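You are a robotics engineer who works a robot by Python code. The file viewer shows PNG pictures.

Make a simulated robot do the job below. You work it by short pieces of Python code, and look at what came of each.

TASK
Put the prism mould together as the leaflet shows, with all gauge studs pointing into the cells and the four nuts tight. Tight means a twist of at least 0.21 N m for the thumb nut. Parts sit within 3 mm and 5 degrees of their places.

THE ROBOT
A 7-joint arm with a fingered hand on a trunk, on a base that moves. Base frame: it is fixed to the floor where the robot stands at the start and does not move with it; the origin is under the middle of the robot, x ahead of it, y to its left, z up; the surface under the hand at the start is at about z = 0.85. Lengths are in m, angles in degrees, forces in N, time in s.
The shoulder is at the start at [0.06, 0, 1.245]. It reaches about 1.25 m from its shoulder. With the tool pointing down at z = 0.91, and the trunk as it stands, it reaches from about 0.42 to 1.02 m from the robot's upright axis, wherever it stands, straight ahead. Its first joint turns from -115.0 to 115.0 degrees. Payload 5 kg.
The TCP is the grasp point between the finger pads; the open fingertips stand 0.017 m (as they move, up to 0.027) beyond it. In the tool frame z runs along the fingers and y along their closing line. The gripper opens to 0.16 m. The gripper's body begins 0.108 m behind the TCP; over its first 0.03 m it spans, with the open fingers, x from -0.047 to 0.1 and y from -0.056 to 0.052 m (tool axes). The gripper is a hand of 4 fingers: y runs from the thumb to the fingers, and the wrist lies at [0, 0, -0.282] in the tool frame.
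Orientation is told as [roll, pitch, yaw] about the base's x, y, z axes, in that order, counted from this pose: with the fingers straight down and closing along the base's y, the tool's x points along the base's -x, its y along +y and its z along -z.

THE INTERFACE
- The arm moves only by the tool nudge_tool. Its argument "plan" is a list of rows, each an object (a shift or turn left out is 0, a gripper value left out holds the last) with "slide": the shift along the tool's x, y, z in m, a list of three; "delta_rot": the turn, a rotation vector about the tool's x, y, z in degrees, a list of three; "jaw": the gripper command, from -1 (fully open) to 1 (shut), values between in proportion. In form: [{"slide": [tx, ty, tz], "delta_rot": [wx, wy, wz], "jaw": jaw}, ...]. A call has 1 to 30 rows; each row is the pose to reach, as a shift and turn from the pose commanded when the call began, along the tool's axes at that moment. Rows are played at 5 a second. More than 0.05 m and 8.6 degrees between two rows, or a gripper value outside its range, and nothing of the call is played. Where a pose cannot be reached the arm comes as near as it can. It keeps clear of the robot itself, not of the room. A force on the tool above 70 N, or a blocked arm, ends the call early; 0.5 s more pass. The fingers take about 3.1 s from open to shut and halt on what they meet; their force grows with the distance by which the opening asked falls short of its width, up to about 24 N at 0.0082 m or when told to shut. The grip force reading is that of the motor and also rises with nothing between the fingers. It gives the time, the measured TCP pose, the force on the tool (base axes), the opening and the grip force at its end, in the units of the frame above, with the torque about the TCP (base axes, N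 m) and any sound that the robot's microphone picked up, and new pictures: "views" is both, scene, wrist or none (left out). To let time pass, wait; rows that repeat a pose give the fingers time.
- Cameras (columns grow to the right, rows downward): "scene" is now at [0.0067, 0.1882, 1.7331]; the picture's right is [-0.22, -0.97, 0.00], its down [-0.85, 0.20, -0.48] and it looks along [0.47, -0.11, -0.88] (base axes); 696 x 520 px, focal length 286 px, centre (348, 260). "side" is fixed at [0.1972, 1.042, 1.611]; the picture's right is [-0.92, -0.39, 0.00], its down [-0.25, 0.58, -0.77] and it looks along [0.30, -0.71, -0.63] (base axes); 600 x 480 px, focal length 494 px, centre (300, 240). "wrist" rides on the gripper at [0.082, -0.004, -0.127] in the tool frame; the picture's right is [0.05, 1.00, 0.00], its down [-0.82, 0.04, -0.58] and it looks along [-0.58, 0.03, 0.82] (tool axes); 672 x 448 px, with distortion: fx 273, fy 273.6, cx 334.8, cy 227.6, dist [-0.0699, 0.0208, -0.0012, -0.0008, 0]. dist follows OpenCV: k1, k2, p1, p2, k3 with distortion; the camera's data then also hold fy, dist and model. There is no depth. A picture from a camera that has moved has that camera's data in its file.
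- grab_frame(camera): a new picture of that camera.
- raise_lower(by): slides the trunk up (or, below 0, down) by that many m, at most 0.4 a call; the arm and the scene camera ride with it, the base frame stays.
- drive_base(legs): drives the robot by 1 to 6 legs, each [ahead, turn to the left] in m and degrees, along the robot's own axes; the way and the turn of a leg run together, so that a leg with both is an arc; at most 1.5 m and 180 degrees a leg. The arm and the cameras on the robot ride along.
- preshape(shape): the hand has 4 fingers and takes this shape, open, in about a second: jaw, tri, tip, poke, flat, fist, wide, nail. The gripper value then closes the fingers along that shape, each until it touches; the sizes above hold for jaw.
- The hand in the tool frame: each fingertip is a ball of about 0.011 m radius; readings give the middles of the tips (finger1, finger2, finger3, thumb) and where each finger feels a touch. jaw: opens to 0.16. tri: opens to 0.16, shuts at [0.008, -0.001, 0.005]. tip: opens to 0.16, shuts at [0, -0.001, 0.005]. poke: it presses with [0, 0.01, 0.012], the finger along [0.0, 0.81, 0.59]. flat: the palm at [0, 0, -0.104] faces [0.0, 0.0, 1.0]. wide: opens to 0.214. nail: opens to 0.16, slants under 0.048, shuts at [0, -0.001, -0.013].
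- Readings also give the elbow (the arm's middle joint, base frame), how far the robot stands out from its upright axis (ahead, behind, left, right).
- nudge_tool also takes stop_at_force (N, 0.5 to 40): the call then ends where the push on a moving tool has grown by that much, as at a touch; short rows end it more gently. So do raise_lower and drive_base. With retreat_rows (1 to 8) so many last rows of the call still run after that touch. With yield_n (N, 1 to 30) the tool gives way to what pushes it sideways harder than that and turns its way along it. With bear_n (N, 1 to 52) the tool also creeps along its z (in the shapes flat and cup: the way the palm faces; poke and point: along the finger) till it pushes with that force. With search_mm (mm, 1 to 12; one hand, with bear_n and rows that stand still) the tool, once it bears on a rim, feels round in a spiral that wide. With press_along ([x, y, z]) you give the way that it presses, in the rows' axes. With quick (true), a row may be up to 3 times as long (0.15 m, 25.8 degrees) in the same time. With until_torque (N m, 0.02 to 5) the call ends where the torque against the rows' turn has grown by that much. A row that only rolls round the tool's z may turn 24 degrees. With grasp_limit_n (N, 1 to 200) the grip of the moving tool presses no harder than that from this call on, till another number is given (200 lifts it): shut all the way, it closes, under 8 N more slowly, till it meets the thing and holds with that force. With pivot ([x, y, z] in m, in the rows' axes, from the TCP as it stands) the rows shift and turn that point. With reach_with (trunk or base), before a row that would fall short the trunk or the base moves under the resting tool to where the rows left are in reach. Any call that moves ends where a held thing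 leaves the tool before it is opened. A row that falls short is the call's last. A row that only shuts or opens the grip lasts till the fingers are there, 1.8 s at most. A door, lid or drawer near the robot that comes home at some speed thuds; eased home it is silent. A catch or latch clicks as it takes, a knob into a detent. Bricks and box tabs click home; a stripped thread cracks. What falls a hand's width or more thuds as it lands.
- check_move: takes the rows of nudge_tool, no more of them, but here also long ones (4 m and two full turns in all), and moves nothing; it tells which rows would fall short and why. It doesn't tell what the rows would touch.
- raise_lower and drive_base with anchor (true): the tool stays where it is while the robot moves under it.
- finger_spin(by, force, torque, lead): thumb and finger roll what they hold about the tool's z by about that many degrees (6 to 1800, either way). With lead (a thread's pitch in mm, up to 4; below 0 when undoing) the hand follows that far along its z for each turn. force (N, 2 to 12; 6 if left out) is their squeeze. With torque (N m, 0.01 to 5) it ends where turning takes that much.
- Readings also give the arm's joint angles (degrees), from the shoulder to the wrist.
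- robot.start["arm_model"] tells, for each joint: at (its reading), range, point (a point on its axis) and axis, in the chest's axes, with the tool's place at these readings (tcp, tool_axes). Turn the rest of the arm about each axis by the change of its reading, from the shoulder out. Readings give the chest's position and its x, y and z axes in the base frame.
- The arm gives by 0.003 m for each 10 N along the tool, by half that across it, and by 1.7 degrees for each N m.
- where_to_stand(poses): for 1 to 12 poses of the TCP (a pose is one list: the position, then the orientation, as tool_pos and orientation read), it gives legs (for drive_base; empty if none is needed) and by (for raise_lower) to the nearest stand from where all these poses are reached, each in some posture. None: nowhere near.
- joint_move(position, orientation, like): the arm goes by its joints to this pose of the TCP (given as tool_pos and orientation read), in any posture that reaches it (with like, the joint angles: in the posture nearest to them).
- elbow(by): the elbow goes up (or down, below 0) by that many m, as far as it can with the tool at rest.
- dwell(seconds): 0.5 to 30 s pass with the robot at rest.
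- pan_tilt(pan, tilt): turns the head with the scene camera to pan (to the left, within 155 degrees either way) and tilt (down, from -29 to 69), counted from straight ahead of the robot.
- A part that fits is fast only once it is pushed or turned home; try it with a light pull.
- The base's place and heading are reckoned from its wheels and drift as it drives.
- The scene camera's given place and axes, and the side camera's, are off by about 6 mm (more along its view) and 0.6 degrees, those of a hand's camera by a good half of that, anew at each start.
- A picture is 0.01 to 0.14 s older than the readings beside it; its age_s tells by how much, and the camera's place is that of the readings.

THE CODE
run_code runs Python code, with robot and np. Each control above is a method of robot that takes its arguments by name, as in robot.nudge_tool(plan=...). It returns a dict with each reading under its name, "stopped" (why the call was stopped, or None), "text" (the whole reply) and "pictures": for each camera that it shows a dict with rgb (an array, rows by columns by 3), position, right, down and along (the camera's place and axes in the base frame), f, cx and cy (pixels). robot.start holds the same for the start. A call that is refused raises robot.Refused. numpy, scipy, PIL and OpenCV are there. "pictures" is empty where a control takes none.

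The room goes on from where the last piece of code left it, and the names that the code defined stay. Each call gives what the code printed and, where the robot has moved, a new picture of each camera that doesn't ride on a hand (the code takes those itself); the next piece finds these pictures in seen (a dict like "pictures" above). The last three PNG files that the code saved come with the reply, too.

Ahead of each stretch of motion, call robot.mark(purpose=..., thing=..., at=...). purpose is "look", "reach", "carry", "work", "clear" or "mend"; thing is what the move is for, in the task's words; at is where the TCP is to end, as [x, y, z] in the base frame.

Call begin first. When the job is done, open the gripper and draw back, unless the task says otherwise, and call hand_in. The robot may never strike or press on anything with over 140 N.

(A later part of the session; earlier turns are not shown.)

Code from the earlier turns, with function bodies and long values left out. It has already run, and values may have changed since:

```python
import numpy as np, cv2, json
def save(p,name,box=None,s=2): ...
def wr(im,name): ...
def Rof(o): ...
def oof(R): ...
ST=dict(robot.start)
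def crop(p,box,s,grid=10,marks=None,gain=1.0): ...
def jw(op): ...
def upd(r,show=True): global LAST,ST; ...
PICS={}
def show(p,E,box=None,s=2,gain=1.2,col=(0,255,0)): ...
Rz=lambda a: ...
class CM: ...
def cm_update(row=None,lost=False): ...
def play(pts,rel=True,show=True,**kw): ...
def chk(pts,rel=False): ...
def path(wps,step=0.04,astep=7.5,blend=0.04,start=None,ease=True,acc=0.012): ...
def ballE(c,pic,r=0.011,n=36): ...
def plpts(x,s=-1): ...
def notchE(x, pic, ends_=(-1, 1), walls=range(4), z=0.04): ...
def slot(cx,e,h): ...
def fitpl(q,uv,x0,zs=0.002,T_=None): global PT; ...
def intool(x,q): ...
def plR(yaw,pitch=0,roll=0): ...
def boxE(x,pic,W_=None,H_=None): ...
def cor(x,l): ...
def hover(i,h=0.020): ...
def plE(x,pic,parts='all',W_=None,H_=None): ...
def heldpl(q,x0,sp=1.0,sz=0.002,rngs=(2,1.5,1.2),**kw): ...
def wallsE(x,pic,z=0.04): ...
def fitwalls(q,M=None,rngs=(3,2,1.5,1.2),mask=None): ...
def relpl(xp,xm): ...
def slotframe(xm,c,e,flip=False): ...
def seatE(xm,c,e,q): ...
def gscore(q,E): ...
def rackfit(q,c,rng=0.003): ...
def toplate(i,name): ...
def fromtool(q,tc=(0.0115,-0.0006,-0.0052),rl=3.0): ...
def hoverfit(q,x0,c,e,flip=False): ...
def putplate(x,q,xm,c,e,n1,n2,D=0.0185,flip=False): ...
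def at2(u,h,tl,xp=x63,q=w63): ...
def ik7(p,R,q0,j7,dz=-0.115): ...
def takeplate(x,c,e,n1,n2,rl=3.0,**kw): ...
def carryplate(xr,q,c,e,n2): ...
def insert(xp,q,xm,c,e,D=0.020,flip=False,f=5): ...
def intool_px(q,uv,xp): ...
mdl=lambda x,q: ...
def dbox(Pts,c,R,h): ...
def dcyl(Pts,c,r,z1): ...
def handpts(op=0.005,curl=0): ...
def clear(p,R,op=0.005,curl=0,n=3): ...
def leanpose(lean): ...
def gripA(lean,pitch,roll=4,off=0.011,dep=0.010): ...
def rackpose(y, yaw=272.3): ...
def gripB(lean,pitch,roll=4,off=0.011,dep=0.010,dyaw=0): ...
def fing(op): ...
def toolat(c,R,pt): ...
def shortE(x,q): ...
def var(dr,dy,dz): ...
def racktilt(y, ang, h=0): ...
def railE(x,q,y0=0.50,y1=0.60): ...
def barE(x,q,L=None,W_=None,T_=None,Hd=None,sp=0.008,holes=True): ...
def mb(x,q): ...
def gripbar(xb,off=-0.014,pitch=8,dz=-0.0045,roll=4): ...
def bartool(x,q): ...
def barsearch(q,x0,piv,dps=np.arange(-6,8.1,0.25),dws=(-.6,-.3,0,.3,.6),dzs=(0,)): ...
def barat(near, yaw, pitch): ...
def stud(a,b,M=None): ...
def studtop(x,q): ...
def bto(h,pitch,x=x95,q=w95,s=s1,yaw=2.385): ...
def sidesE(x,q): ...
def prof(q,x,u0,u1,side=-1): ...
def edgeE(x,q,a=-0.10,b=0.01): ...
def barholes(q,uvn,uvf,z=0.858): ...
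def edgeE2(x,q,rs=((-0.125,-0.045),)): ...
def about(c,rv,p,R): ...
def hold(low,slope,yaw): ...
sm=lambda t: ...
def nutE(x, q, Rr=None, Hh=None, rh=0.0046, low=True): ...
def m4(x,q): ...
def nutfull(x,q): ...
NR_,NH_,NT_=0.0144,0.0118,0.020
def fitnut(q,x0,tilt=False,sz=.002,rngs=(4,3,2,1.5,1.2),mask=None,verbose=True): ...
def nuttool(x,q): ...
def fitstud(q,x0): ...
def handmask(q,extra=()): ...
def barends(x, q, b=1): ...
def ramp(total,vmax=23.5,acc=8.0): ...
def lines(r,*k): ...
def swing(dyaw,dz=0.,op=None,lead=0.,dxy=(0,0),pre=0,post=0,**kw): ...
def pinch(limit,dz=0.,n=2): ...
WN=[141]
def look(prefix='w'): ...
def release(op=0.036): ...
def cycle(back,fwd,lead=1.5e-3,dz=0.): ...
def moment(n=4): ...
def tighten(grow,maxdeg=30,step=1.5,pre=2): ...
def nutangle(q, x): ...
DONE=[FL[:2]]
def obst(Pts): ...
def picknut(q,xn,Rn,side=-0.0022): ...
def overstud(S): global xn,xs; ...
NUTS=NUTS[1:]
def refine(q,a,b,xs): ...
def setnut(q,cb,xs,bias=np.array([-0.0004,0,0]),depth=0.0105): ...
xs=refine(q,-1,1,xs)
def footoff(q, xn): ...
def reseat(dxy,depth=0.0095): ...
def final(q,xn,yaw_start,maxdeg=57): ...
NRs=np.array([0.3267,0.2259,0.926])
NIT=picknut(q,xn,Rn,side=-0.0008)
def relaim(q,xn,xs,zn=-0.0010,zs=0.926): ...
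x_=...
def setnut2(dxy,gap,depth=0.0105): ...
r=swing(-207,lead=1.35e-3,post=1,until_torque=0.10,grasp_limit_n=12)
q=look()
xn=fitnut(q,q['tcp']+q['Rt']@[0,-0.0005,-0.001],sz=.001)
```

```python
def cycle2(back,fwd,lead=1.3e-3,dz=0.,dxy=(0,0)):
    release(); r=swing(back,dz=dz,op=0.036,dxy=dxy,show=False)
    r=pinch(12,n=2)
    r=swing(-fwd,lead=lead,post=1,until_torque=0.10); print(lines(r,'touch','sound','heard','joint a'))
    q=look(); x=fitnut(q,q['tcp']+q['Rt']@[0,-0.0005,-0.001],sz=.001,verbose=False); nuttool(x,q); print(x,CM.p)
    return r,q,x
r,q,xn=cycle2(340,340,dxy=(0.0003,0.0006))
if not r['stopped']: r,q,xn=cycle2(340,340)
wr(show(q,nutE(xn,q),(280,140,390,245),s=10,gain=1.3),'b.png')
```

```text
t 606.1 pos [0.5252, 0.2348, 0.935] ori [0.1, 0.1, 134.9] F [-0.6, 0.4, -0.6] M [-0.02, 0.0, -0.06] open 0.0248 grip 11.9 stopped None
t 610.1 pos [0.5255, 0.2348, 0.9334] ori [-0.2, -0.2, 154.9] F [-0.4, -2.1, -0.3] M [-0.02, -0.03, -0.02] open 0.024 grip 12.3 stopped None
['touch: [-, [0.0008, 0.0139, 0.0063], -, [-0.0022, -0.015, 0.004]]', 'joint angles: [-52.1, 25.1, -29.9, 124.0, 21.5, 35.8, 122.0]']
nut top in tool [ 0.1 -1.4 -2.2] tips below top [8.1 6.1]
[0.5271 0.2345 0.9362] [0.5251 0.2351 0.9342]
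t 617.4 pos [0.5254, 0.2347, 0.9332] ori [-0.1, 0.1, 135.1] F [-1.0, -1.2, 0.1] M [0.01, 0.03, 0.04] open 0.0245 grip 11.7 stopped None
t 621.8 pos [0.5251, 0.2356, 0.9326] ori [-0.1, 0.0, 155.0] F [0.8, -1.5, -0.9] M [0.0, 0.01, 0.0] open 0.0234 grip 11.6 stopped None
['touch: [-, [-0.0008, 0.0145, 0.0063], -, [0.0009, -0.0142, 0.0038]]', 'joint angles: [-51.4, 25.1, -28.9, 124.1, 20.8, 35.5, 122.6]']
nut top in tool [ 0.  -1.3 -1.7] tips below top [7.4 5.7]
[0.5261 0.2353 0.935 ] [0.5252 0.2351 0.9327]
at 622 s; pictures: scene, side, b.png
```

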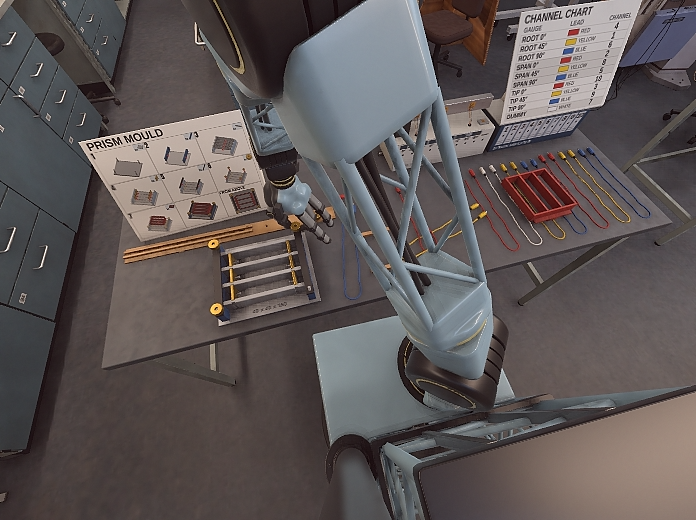

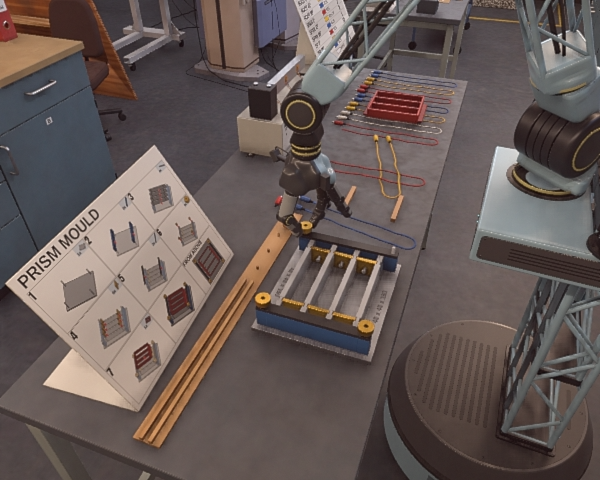

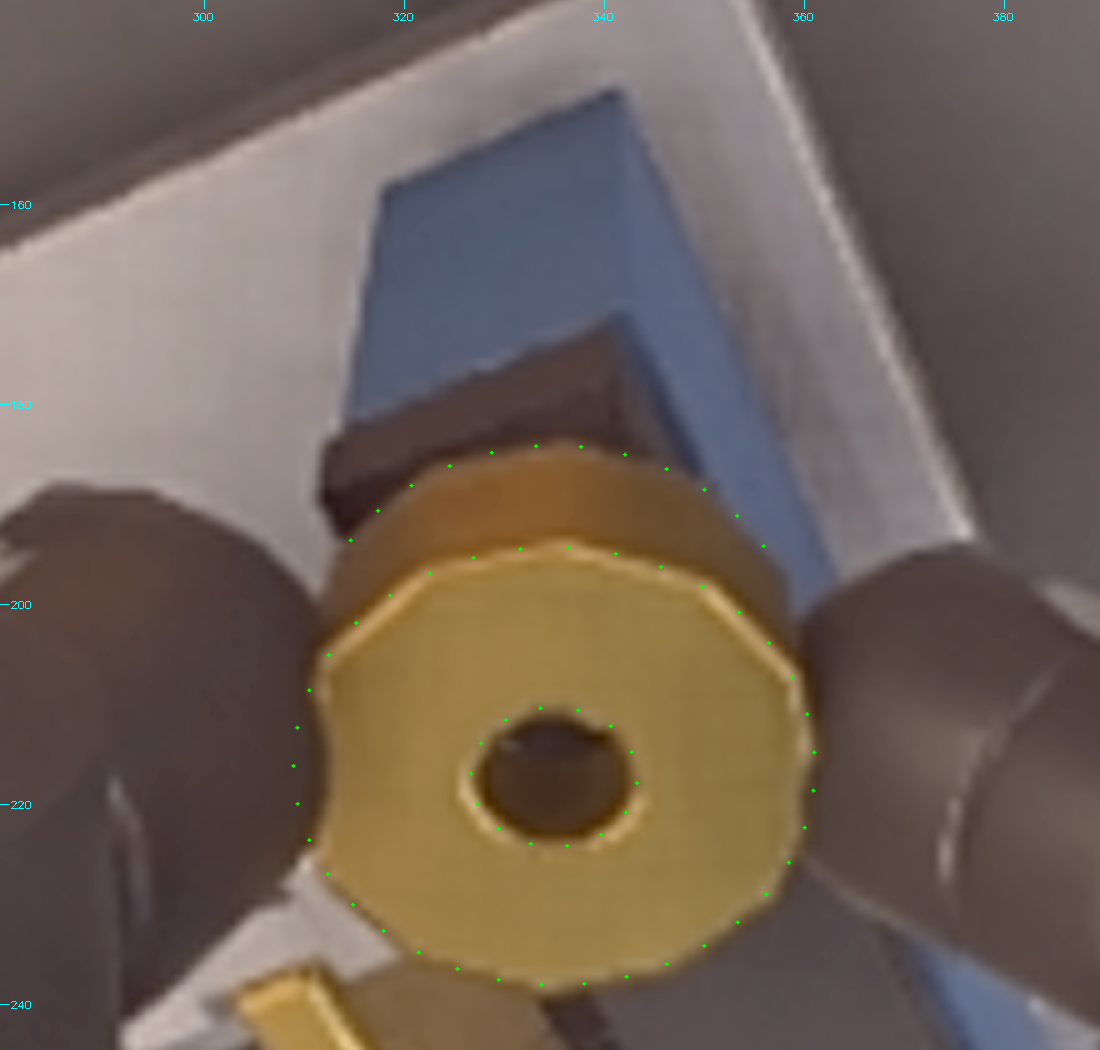

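```python
r,q,xn=cycle2(340,340,dz=-0.0008)
if not r['stopped']: r,q,xn=cycle2(340,340,dz=-0.0003)
wr(show(q,nutE(xn,q),(280,140,390,245),s=10,gain=1.3),'b.png')
```

```text
t 628.9 pos [0.5256, 0.2346, 0.9335] ori [0.0, 0.1, 134.9] F [0.4, 0.2, -1.2] M [-0.02, 0.03, -0.02] open 0.0254 grip 12.0 stopped None
t 633.0 pos [0.5262, 0.2343, 0.9322] ori [0.1, -0.2, 154.8] F [-0.2, -0.6, 0.6] M [-0.04, 0.0, -0.01] open 0.0248 grip 12.0 stopped None
['touch: [-, [0.0011, 0.0139, 0.0065], -, [-0.0013, -0.0141, 0.0039]]', 'joint angles: [-51.5, 25.3, -29.1, 123.9, 21.1, 35.7, 122.5]']
nut top in tool [ 0.2 -1.4 -1.3] tips below top [6.5 4.7]
[0.5263 0.2369 0.933 ] [0.5252 0.2349 0.9324]
t 640.2 pos [0.526, 0.2348, 0.9316] ori [0.1, 0.1, 135.1] F [0.3, -0.3, 0.1] M [0.0, -0.01, 0.0] open 0.0259 grip 12.1 stopped None
t 644.6 pos [0.5249, 0.2348, 0.9324] ori [0.1, -0.2, 159.2] F [-1.2, -1.7, 0.1] M [-0.01, 0.02, 0.12] open 0.0264 grip 11.3 stopped stopped in row 19: the torque grew by the amount asked; the commanded pose is now the measured one
['touch: [-, [-0.0023, 0.0139, 0.0069], -, [0.002, -0.0151, 0.003]]', 'joint angles: [-51.7, 25.4, -29.3, 123.9, 21.2, 35.7, 118.2]']
nut top in tool [ 0.2 -1.1 -1.4] tips below top [7.7 4.1]
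[0.5269 0.2367 0.9327] [0.5249 0.2348 0.9324]
at 645 s; pictures: scene, side, b.png
```

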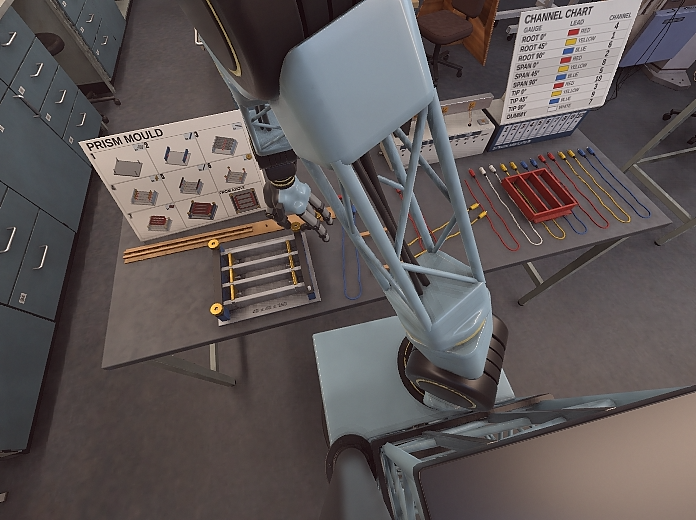

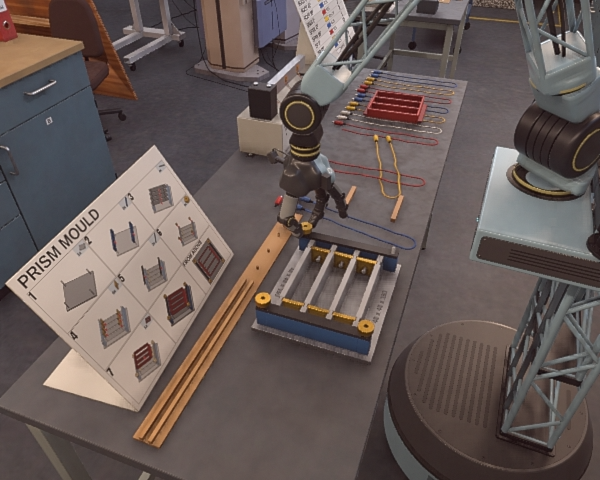

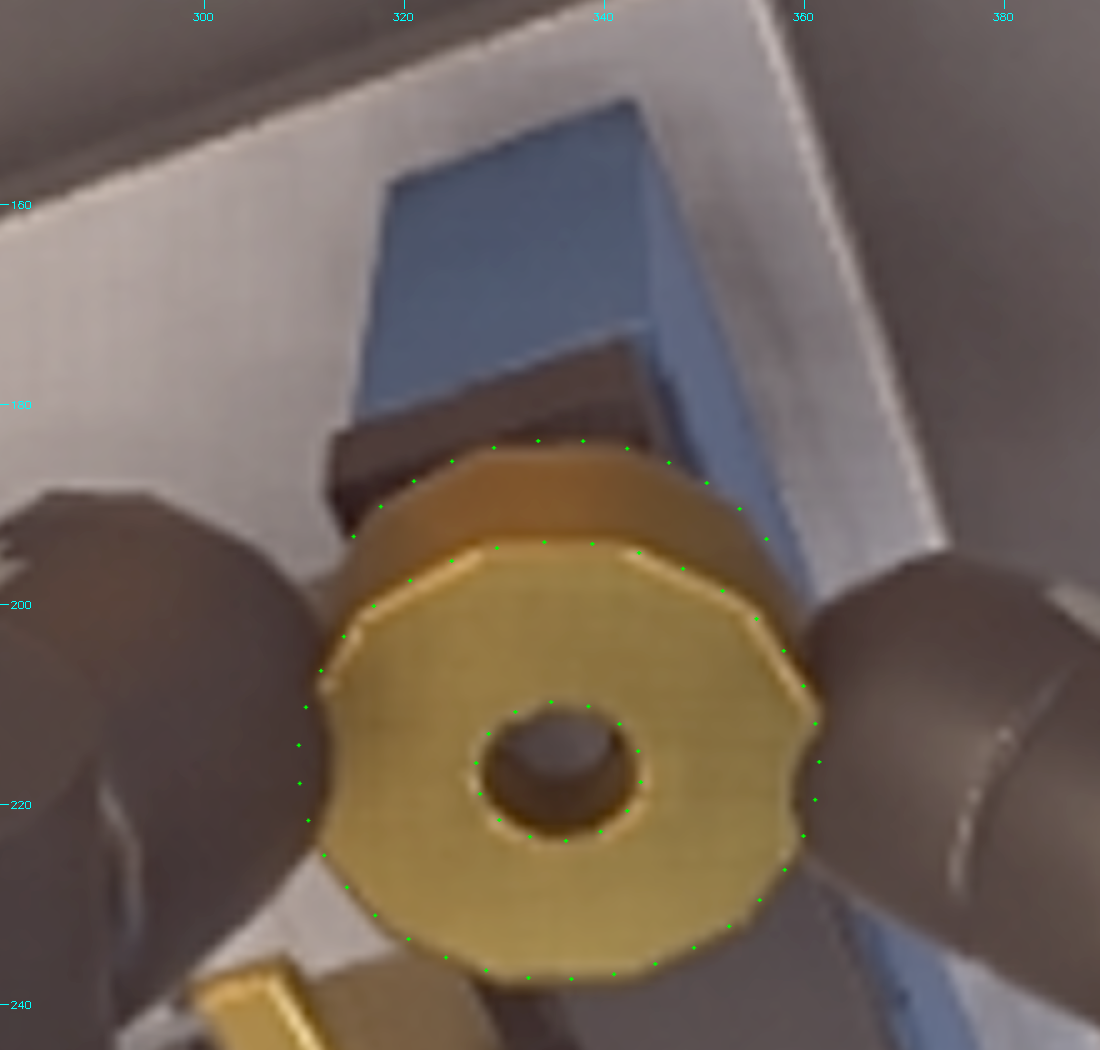

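```python
va=nutangle(q,xn); y0=oof(q['Rt'])[2]; print(va,y0)
r=tighten(0.25,maxdeg=45,step=3,pre=2); print(lines(r,'joint a'))
print(moment(2))
q=look(); xn=fitnut(q,q['tcp']+q['Rt']@[0,-0.001,-0.001],verbose=False); nuttool(xn,q); print(nutangle(q,xn),'if it followed',(va[0]+oof(q['Rt'])[2]-y0)%30)
wr(show(q,nutE(xn,q),(280,140,390,245),s=10,gain=1.3),'b.png')
```

```text
(np.float64(28.1), np.float64(0.19)) 159.0897677675557
t 648.5 pos [0.5252, 0.2351, 0.9325] ori [0.4, 0.0, 139.9] F [0.2, -0.3, 0.3] M [-0.04, -0.01, 0.29] open 0.0242 grip 24.1 stopped stopped in row 10: the torque grew by the amount asked; the commanded pose is now the measured one
turned 19.3 ['moment: [-0.04, -0.01, 0.29]', 'touch: [-, [-0.0021, 0.0145, 0.0056], -, [0.0019, -0.0142, 0.0047]]']
['joint angles: [-55.9, 26.6, -34.2, 123.7, 24.5, 36.7, 134.5]']
(np.float64(0.29), [0.29, 0.29])
nut top in tool [-0.  -0.6 -1. ] tips below top [7.2 4.8]
(np.float64(9.9), np.float64(0.2)) if it followed 8.775741986359833
at 650 s; pictures: scene, side, b.png
```

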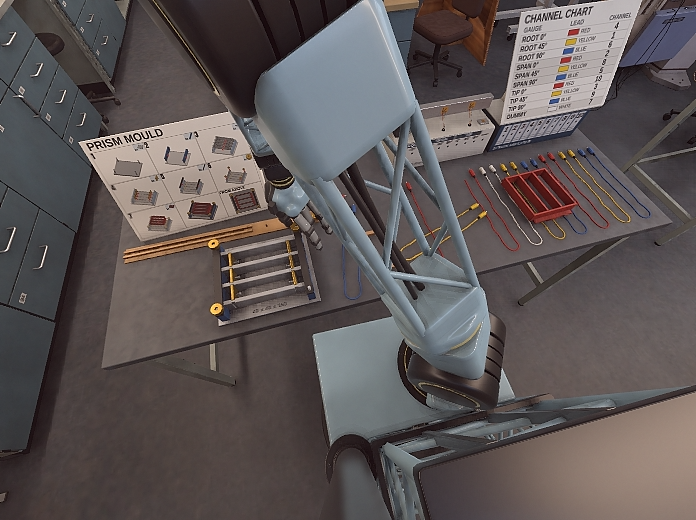

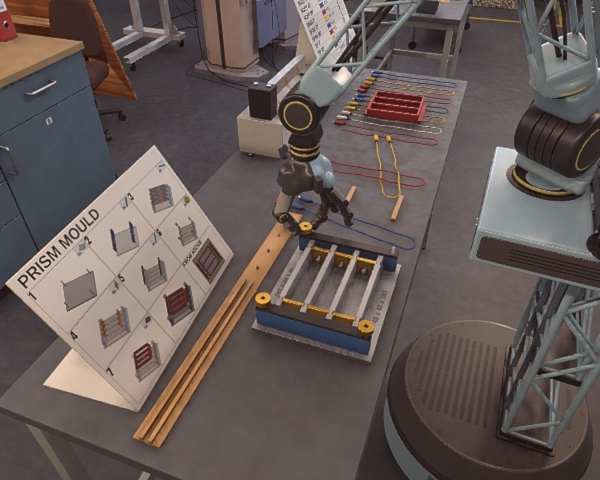

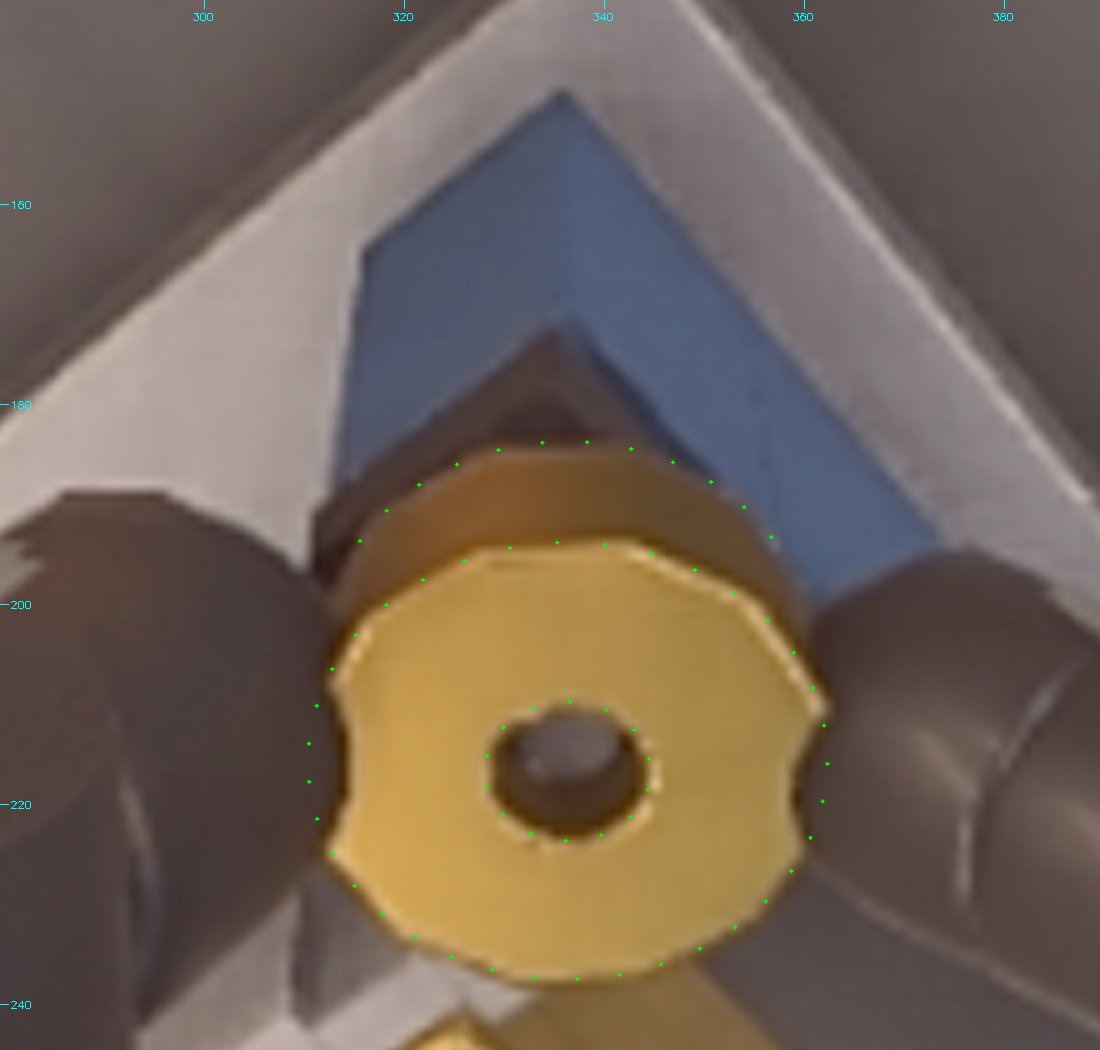

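```python
DONE.append(np.array([0.5262,0.2350])); NUTS[:]=[]
xd=np.array([0.5965,0.1660,0.878])
for k in ('w163','w164','w165'):
    p=PICS[k]; x_=fitnut(p,xd,sz=.0005,verbose=False); print(k,x_,nutangle(p,x_))
x_=fitnut(q,xd,sz=.0005); save(q,'a.png',s=2)
for yw in range(-220,31,15):
    R_=Rof([1,0,yw]); p_=xd-R_@[0,-0.0008,-0.0008]
    print(yw,clear(p_,R_,0.035,0,3),clear(p_,R_,0.028,1,2))
print(ST['trunk travel left (down, up)'],ST['stands out'])
```

```text
w163 [0.596  0.1653 0.878 ] (np.float64(1.4), np.float64(0.3))
w164 [0.596  0.1681 0.8773] (np.float64(0.5), np.float64(0.18))
w165 [0.5975 0.1665 0.8777] (np.float64(2.8), np.float64(0.23))
fit [0.5999 0.1686 0.8779] 
 sd [0.0001 0.0001 0.0005] n 40 med 0.18 inl 0.92
-220 [(10.7, 'table', 0), (62.2, 'base', 15), (66.9, 'fitted', 44)] [(10.6, 'table', 0), (61.1, 'base', 15)]
-205 [(10.7, 'table', 0), (55.1, 'base', 15), (62.4, 'bar', 21)] [(10.6, 'table', 0), (54.8, 'base', 15)]
-190 [(10.7, 'table', 0), (47.7, 'base', 16), (48.6, 'fitted', 24)] [(10.6, 'table', 0), (48.2, 'base', 16)]
-175 [(10.7, 'table', 0), (33.0, 'fitted', 24), (35.9, 'bar', 23)] [(10.6, 'table', 0), (33.5, 'fitted', 24)]
-160 [(10.7, 'table', 0), (18.6, 'fitted', 24), (22.7, 'bar', 23)] [(10.6, 'table', 0), (19.8, 'fitted', 24)]
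-145 [(8.2, 'fitted', 24), (10.7, 'table', 0), (12.9, 'bar', 24)] [(10.1, 'fitted', 24), (10.6, 'table', 0)]
-130 [(6.1, 'fitted', 24), (10.7, 'table', 0), (11.7, 'bar', 24)] [(8.2, 'fitted', 24), (10.6, 'table', 0)]
-115 [(10.7, 'table', 0), (13.6, 'fitted', 24), (20.4, 'bar', 23)] [(10.6, 'table', 0), (15.2, 'fitted', 24)]
-100 [(10.7, 'table', 0), (26.9, 'fitted', 24), (33.1, 'bar', 23)] [(10.6, 'table', 0), (27.7, 'fitted', 24)]
-85 [(10.7, 'table', 0), (42.3, 'fitted', 24), (43.1, 'base', 16)] [(10.6, 'table', 0), (42.4, 'fitted', 24)]
-70 [(10.7, 'table', 0), (50.8, 'base', 15), (54.5, 'fitted', 79)] [(10.6, 'table', 0), (51.0, 'base', 16)]
-55 [(10.7, 'table', 0), (37.7, 'leaf', 45), (51.2, 'fitted', 79)] [(10.6, 'table', 0), (51.2, 'fitted', 79)]
-40 [(10.7, 'table', 0), (37.7, 'leaf', 45), (51.2, 'fitted', 79)] [(10.6, 'table', 0), (51.2, 'fitted', 79)]
-25 [(10.7, 'table', 0), (35.4, 'leaf', 30), (45.6, 'fitted', 57)] [(10.6, 'table', 0), (41.9, 'fitted', 56)]
-10 [(10.7, 'table', 0), (28.0, 'fitted', 56), (36.3, 'bar', 53)] [(10.6, 'table', 0), (24.4, 'fitted', 56)]
5 [(7.3, 'fitted', 54), (10.7, 'table', 0), (13.9, 'bar', 52)] [(6.1, 'fitted', 53), (7.1, 'base', 45)]
20 [(-14.3, 'fitted', 52), (-4.1, 'stud', 53), (-3.5, 'bar', 51)] [(-14.2, 'fitted', 49), (-13.1, 'blue', 47)]
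[-0.485, 0.505] [0.618, 0.31, 0.35, 0.35]
at 650 s; pictures: a.png
```

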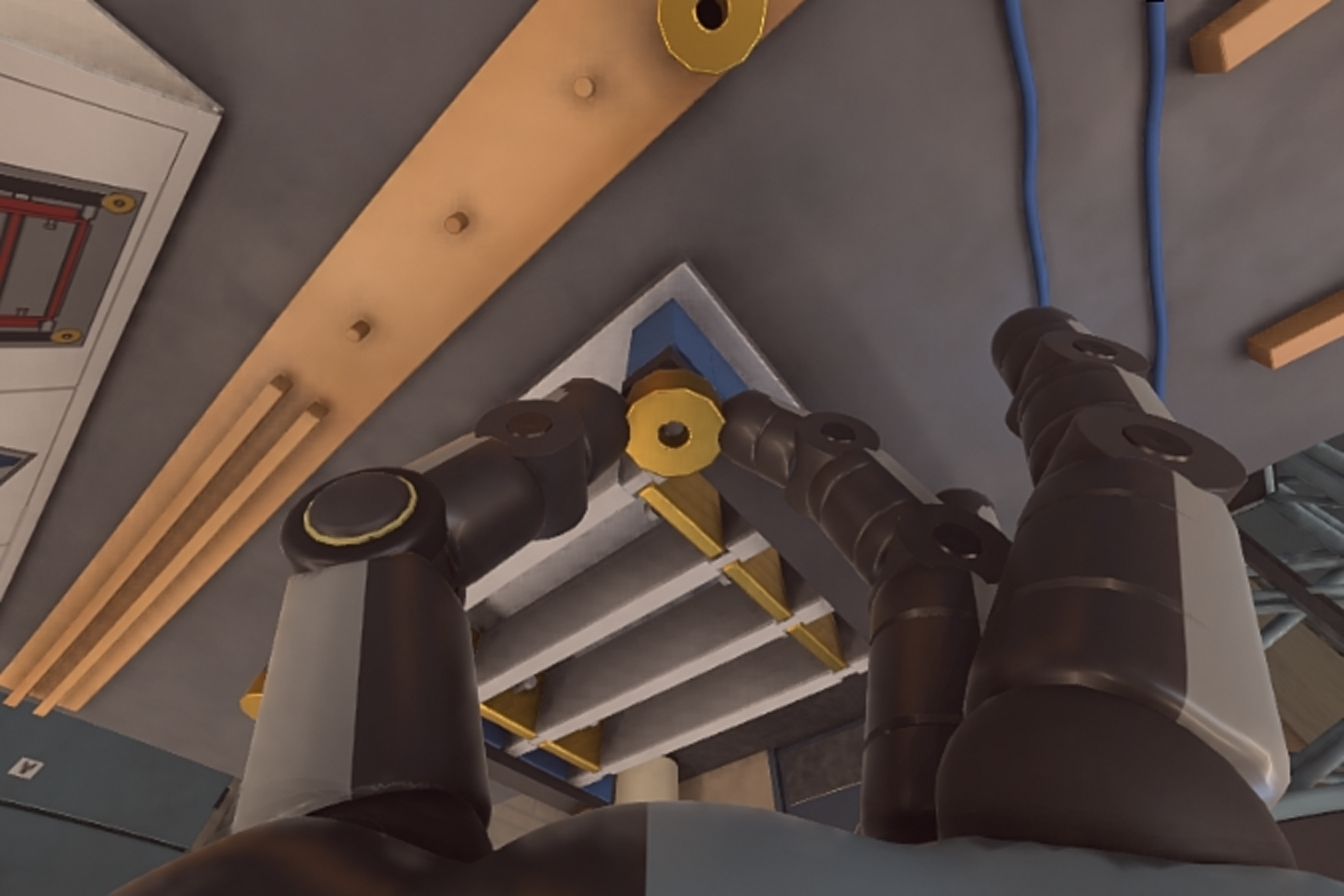

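```python
xn=xd.copy(); Rn=Rof([1,0,-73.5]); pa=xn-Rn@[0,-0.0008,-0.0008]+[0,0,0.02]
p0=CM.p.copy(); Rs_=CM.R.copy(); ph=pa+[0,0,0.07]
wps=[(p0+[0,0,0.034],Rz(14)@Rs_,0.038),(np.r_[(p0[:2]+ph[:2])/2,ph[2]],Rof([0.5,0,-146]),0.035),(ph,Rn,0.035)]
pts=path(wps,step=0.04,astep=8.2,blend=0.02,start=(CM.p,CM.R),acc=0.02)
print(len(pts),chk(pts),min(clear(p,R,0.036,0,1) for p,R,o in pts[1:]),[round(oof(R)[2]) for p,R,o in pts])
assert 'every row' in chk(pts)
robot.mark(purpose='clear',thing='thumb nut',at=(p0+[0,0,0.034]).round(3).tolist())
r=release(0.038); print(r['opening'],lines(r,'touch'))
robot.mark(purpose='reach',thing='thumb nut',at=(pa-[0,0,0.02]).round(3).tolist())
r=play(pts,rel=False)
assert not r['stopped'] and np.linalg.norm(np.array(r['tool_pos'])-ph)<0.004
r=upd(robot.raise_lower(by=-0.07)); CM.p,CM.R=CM.p+[0,0,-0.07],CM.R; cm_update(None,lost=True); print(CM.p,lines(r,'joint a','chest p'))
q=look(); xn=fitnut(q,xn,sz=.0005); nuttool(xn,q); print(nutangle(q,xn))
save(q,'a.png',s=2); wr(show(q,nutE(xn,q),(270,140,400,260),s=8,gain=1.3),'b.png')
```

```text
24 every row is in reach [(8.1, 'fitted', 0)] [143, 148, 152, 155, 158, 162, 166, 170, 175, -178, -170, -162, -154, -146, -138, -130, -123, -115, -107, -99, -91, -83, -76, -74]
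0.0394 []
t 656.4 pos [0.5973, 0.1659, 0.9648] ori [0.9, 0.1, -73.3] F [-0.7, -0.6, 0.8] M [0.02, 0.0, 0.0] open 0.035 grip 0.1 stopped None
t 657.8 pos [0.5977, 0.1663, 0.8956] ori [1.0, 0.1, -73.5] F [0.1, 0.8, -0.6] M [0.03, -0.02, 0.04] open 0.035 grip 0.0 stopped None
[0.5977 0.1663 0.8956] ['joint angles: [-19.5, 22.7, -2.8, 118.0, 1.8, 38.4, -1.0]', 'chest position: [0.0009, 0.0006, 1.0622]']
fit [0.5966 0.1669 0.8774] 
 sd [0.0001 0.0002 0.0004] n 62 med 0.25 inl 0.89
nut top in tool [ 0.5 -1.1 19.5] tips below top [-14.  -15.3]
(np.float64(1.4), np.float64(0.18))
at 658 s; pictures: scene, side, a.png, b.png
```

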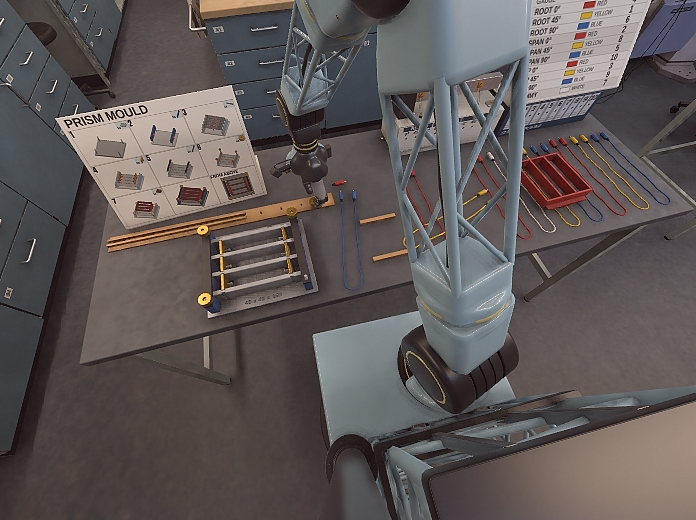

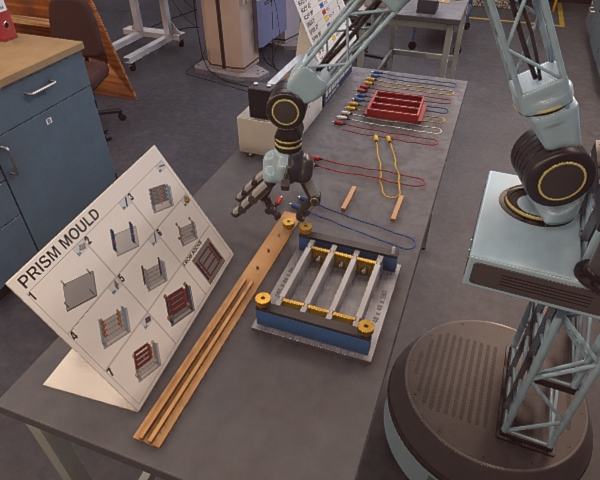

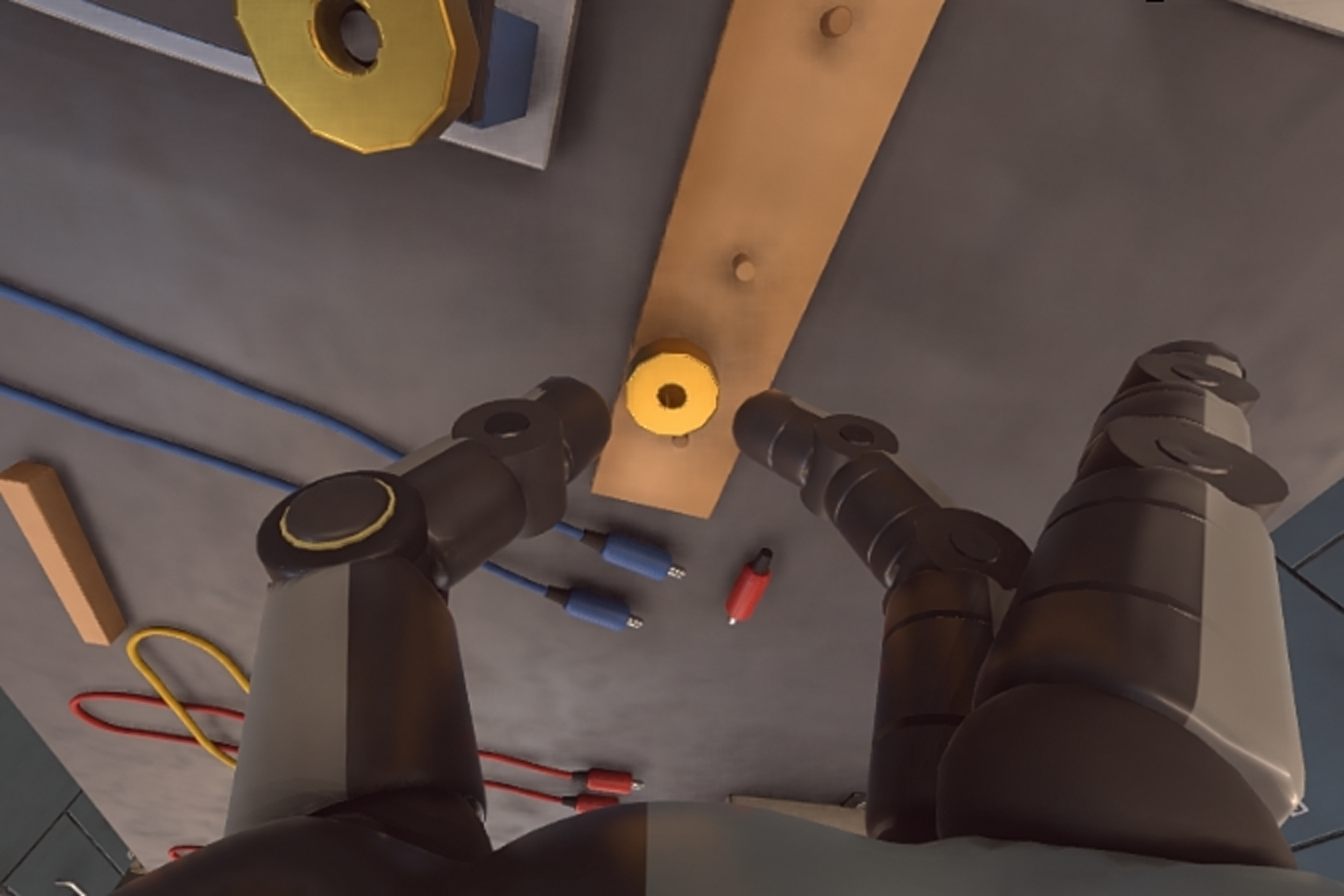

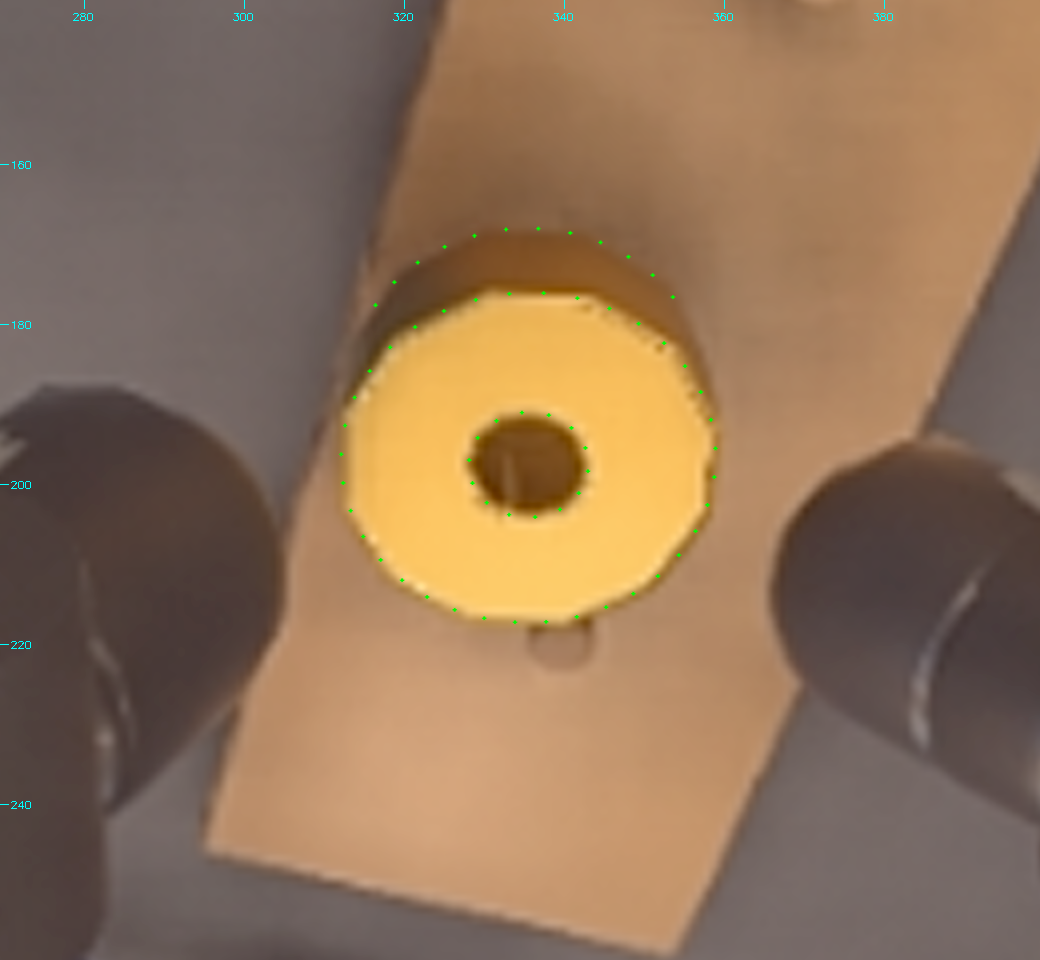

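```python
NIT=picknut(q,xn+[0,0,0.0005],Rn,side=-0.0008); print(NIT,CM.p)
q=PICS['w%d'%(WN[0]-1)]; xn=q['tcp']+q['Rt']@NIT
wr(show(q,nutE(xn,q),(270,160,400,280),s=8,gain=1.3),'b.png')
S=np.array(NRs); Rt_=Rz(75.5)@CM.R
pT=S+[0,0,0.025+NT_]-Rt_@NIT
p0,Rs_=CM.p.copy(),CM.R.copy()
pre=[(p0+[0,0,d],Rs_) for d in (0.003,0.009,0.02)]
pts=pre+path([(p0+[-0.005,0,0.085],Rz(8)@Rs_),(np.r_[p0[:2]*0.7+pT[:2]*0.3,pT[2]+0.008],Rz(28)@Rs_),(pT,Rt_)],step=0.04,astep=8,blend=0.035,start=pre[-1],acc=0.018)
print(len(pts),chk(pts))
for p,R,*o in pts: print(p.round(3),round(oof(R)[2]),clear(p,R,0.028,1,2), clear(p-[0,0,.006],R,0.0,1,1))
```

```text
t 659.2 pos [0.5983, 0.167, 0.8753] ori [1.0, 0.1, -73.5] F [0.5, 0.1, 0.0] M [0.02, 0.01, 0.0] open 0.035 grip 0.1 stopped None
fit [0.5963 0.1664 0.8759] 
 sd [0.0001 0.0003 0.0004] n 62 med 0.2 inl 0.95
nut top in tool [-0.4 -1.4  0.4] tips below top [5.  3.8]
t 660.1 pos [0.5974, 0.1662, 0.8761] ori [1.0, 0.1, -73.5] F [-1.1, 0.4, 0.8] M [0.04, 0.0, 0.0] open 0.0251 grip 15.8 stopped None
['touch: [-, [-0.001, 0.0152, 0.0062], -, [0.0012, -0.013, 0.0051]]']
fit [0.5962 0.1658 0.8756] 
 sd [0.0001 0.0003 0.0004] n 56 med 0.21 inl 0.91
nut top in tool [-0.4 -0.5 -0.3] tips below top [5.4 5.4]
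[-0.0004 -0.0005 -0.0003] [0.5975 0.1663 0.8749]
16 every row is in reach
[0.598 0.166 0.878] -73 [(11.2, 'table', 0), (49.6, 'base', 16)] [(5.0, 'table', 0)]
[0.598 0.166 0.884] -73 [(17.2, 'table', 0), (50.8, 'base', 15)] [(11.0, 'table', 0)]
[0.598 0.166 0.895] -73 [(28.2, 'table', 0), (54.3, 'base', 15)] [(22.0, 'table', 0)]
[0.597 0.166 0.907] -72 [(40.9, 'table', 0), (57.1, 'fitted', 22)] [(34.6, 'table', 0)]
[0.594 0.166 0.935] -68 [(61.9, 'fitted', 18), (65.1, 'bar', 15)] [(62.0, 'fitted', 19)]
[0.583 0.169 0.956] -65 [(60.7, 'fitted', 15), (68.7, 'bar', 15)] [(60.2, 'fitted', 15)]
[0.568 0.172 0.965] -59 [(58.1, 'fitted', 15), (68.3, 'bar', 0)] [(53.5, 'fitted', 15)]
[0.54  0.179 0.973] -52 [(40.6, 'fitted', 0), (51.5, 'stud', 0)] [(38.3, 'fitted', 0)]
[0.511 0.185 0.977] -44 [(31.3, 'fitted', 0), (41.3, 'stud', 0)] [(32.3, 'fitted', 0)]
[0.481 0.192 0.977] -37 [(35.0, 'fitted', 0), (46.4, 'stud', 0)] [(32.3, 'fitted', 30)]
[0.451 0.199 0.976] -29 [(33.4, 'fitted', 30), (44.3, 'stud', 30)] [(28.0, 'fitted', 30)]
[0.42  0.206 0.975] -21 [(46.3, 'bar', 0), (53.0, 'fitted', 30)] [(40.3, 'bar', 0)]
[0.39  0.212 0.973] -14 [(45.0, 'bar', 0), (53.0, 'blue', 0)] [(38.7, 'bar', 0)]
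[0.359 0.219 0.972] -6 [(41.5, 'stud', 0), (43.9, 'bar', 0)] [(33.4, 'stud', 0)]
[0.336 0.224 0.971] 0 [(32.3, 'stud', 0), (43.9, 'bar', 0)] [(22.2, 'stud', 0)]
[0.326 0.226 0.971] 2 [(32.2, 'stud', 0), (44.1, 'bar', 0)] [(21.5, 'stud', 0)]
at 660 s; pictures: scene, side, b.png
```

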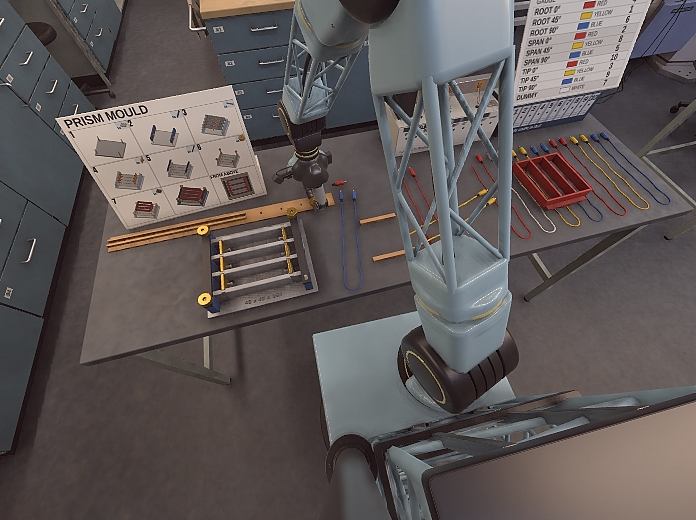

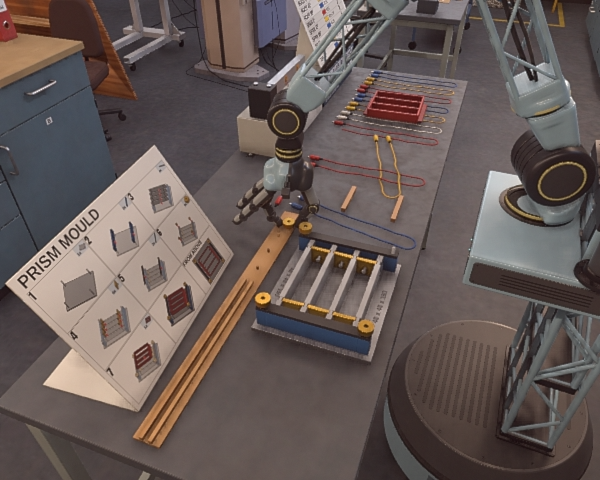

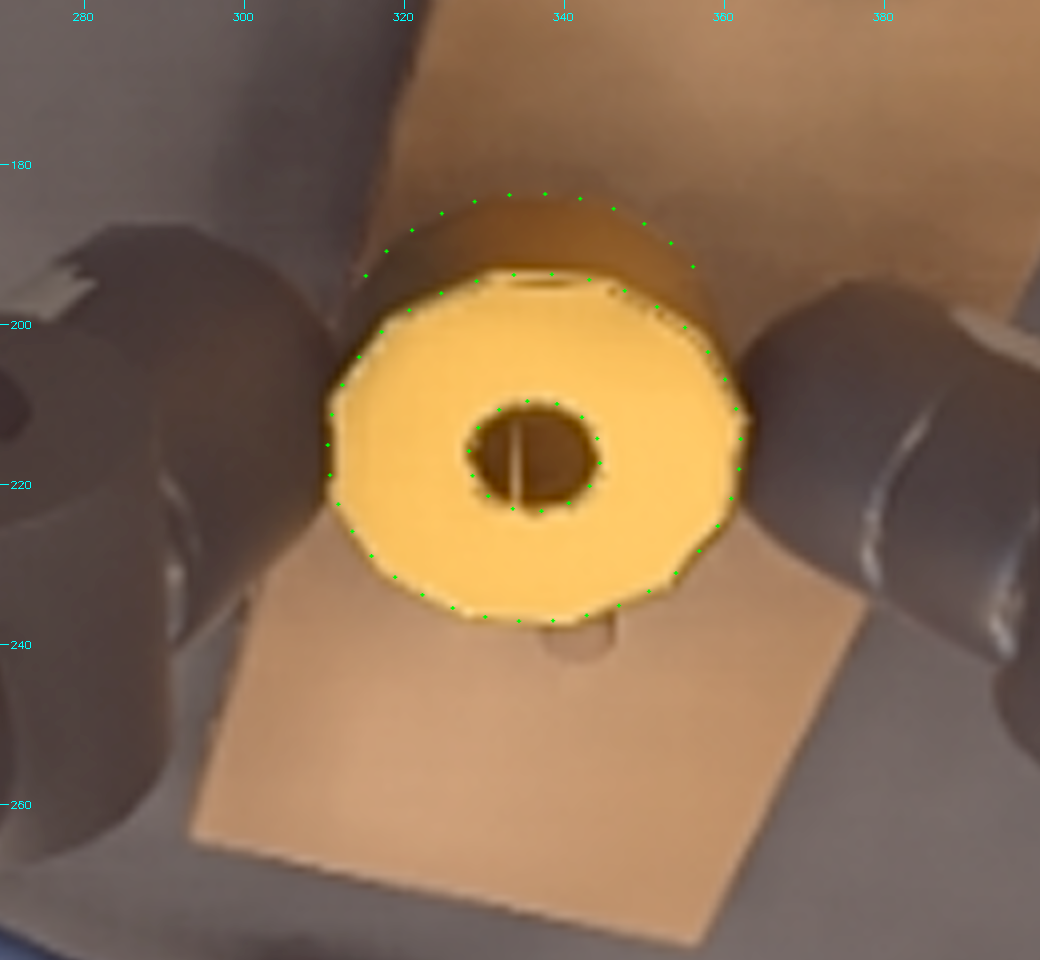

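```python
robot.mark(purpose='carry',thing='thumb nut',at=(pT-[0,0,0.034]).round(3).tolist())
r=play(pts+[pts[-1]],rel=False); print(lines(r,'touch','joint'))
q,cb=overstud(S); print(xs, cb, CM.p, q['tcp'])
x_=fitnut(q,q['tcp']+q['Rt']@[-0.0005,-0.0003,-0.0008],sz=.0005); N_,Sw=relaim(q,x_,xs)
```

```text
t 663.8 pos [0.3253, 0.2265, 0.9705] ori [0.7, 0.2, 1.8] F [0.7, 1.0, 0.2] M [-0.05, 0.05, -0.04] open 0.0245 grip 18.7 stopped None
['touch: [-, [-0.0015, 0.0142, 0.0046], -, [0.0011, -0.0136, 0.0042]]', 'joint angles: [-25.3, -4.5, 14.2, 142.0, 2.6, 42.0, -54.3]', "joints allow a turn about the tool's z of: [230.0, -10.0]"]
fit [ 0.325   0.2268  0.9738 -0.6351 -1.3396] 
 sd [0.0003 0.0001 0.0006 1.001  0.6561] n 50 med 0.21 inl 0.98
nut top in tool [ 0.4 -1.3 -2.6] tips below top [8.  6.7]
fit [0.3262 0.2273 0.926 ] 
 sd [0.0002 0.0001 0.0004] n 32 med 0.11 inl 0.81
collar bottom - stud [-1.  -0.6 27.8]
[0.3262 0.2273 0.926 ] [0.3253 0.2267 0.9538] [0.326  0.2266 0.9706] [0.3254 0.2282 0.9712]
fit [0.3257 0.2269 0.9728] 
 sd [0.0002 0.0001 0.0004] n 50 med 0.27 inl 0.8
nut in tool [-0.67 -1.26 -1.  ] nut-stud [ 0.18 -0.49 45.58] stud [0.3266 0.2258 0.926 ]
at 664 s; pictures: scene, side, b.png, a.png
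```

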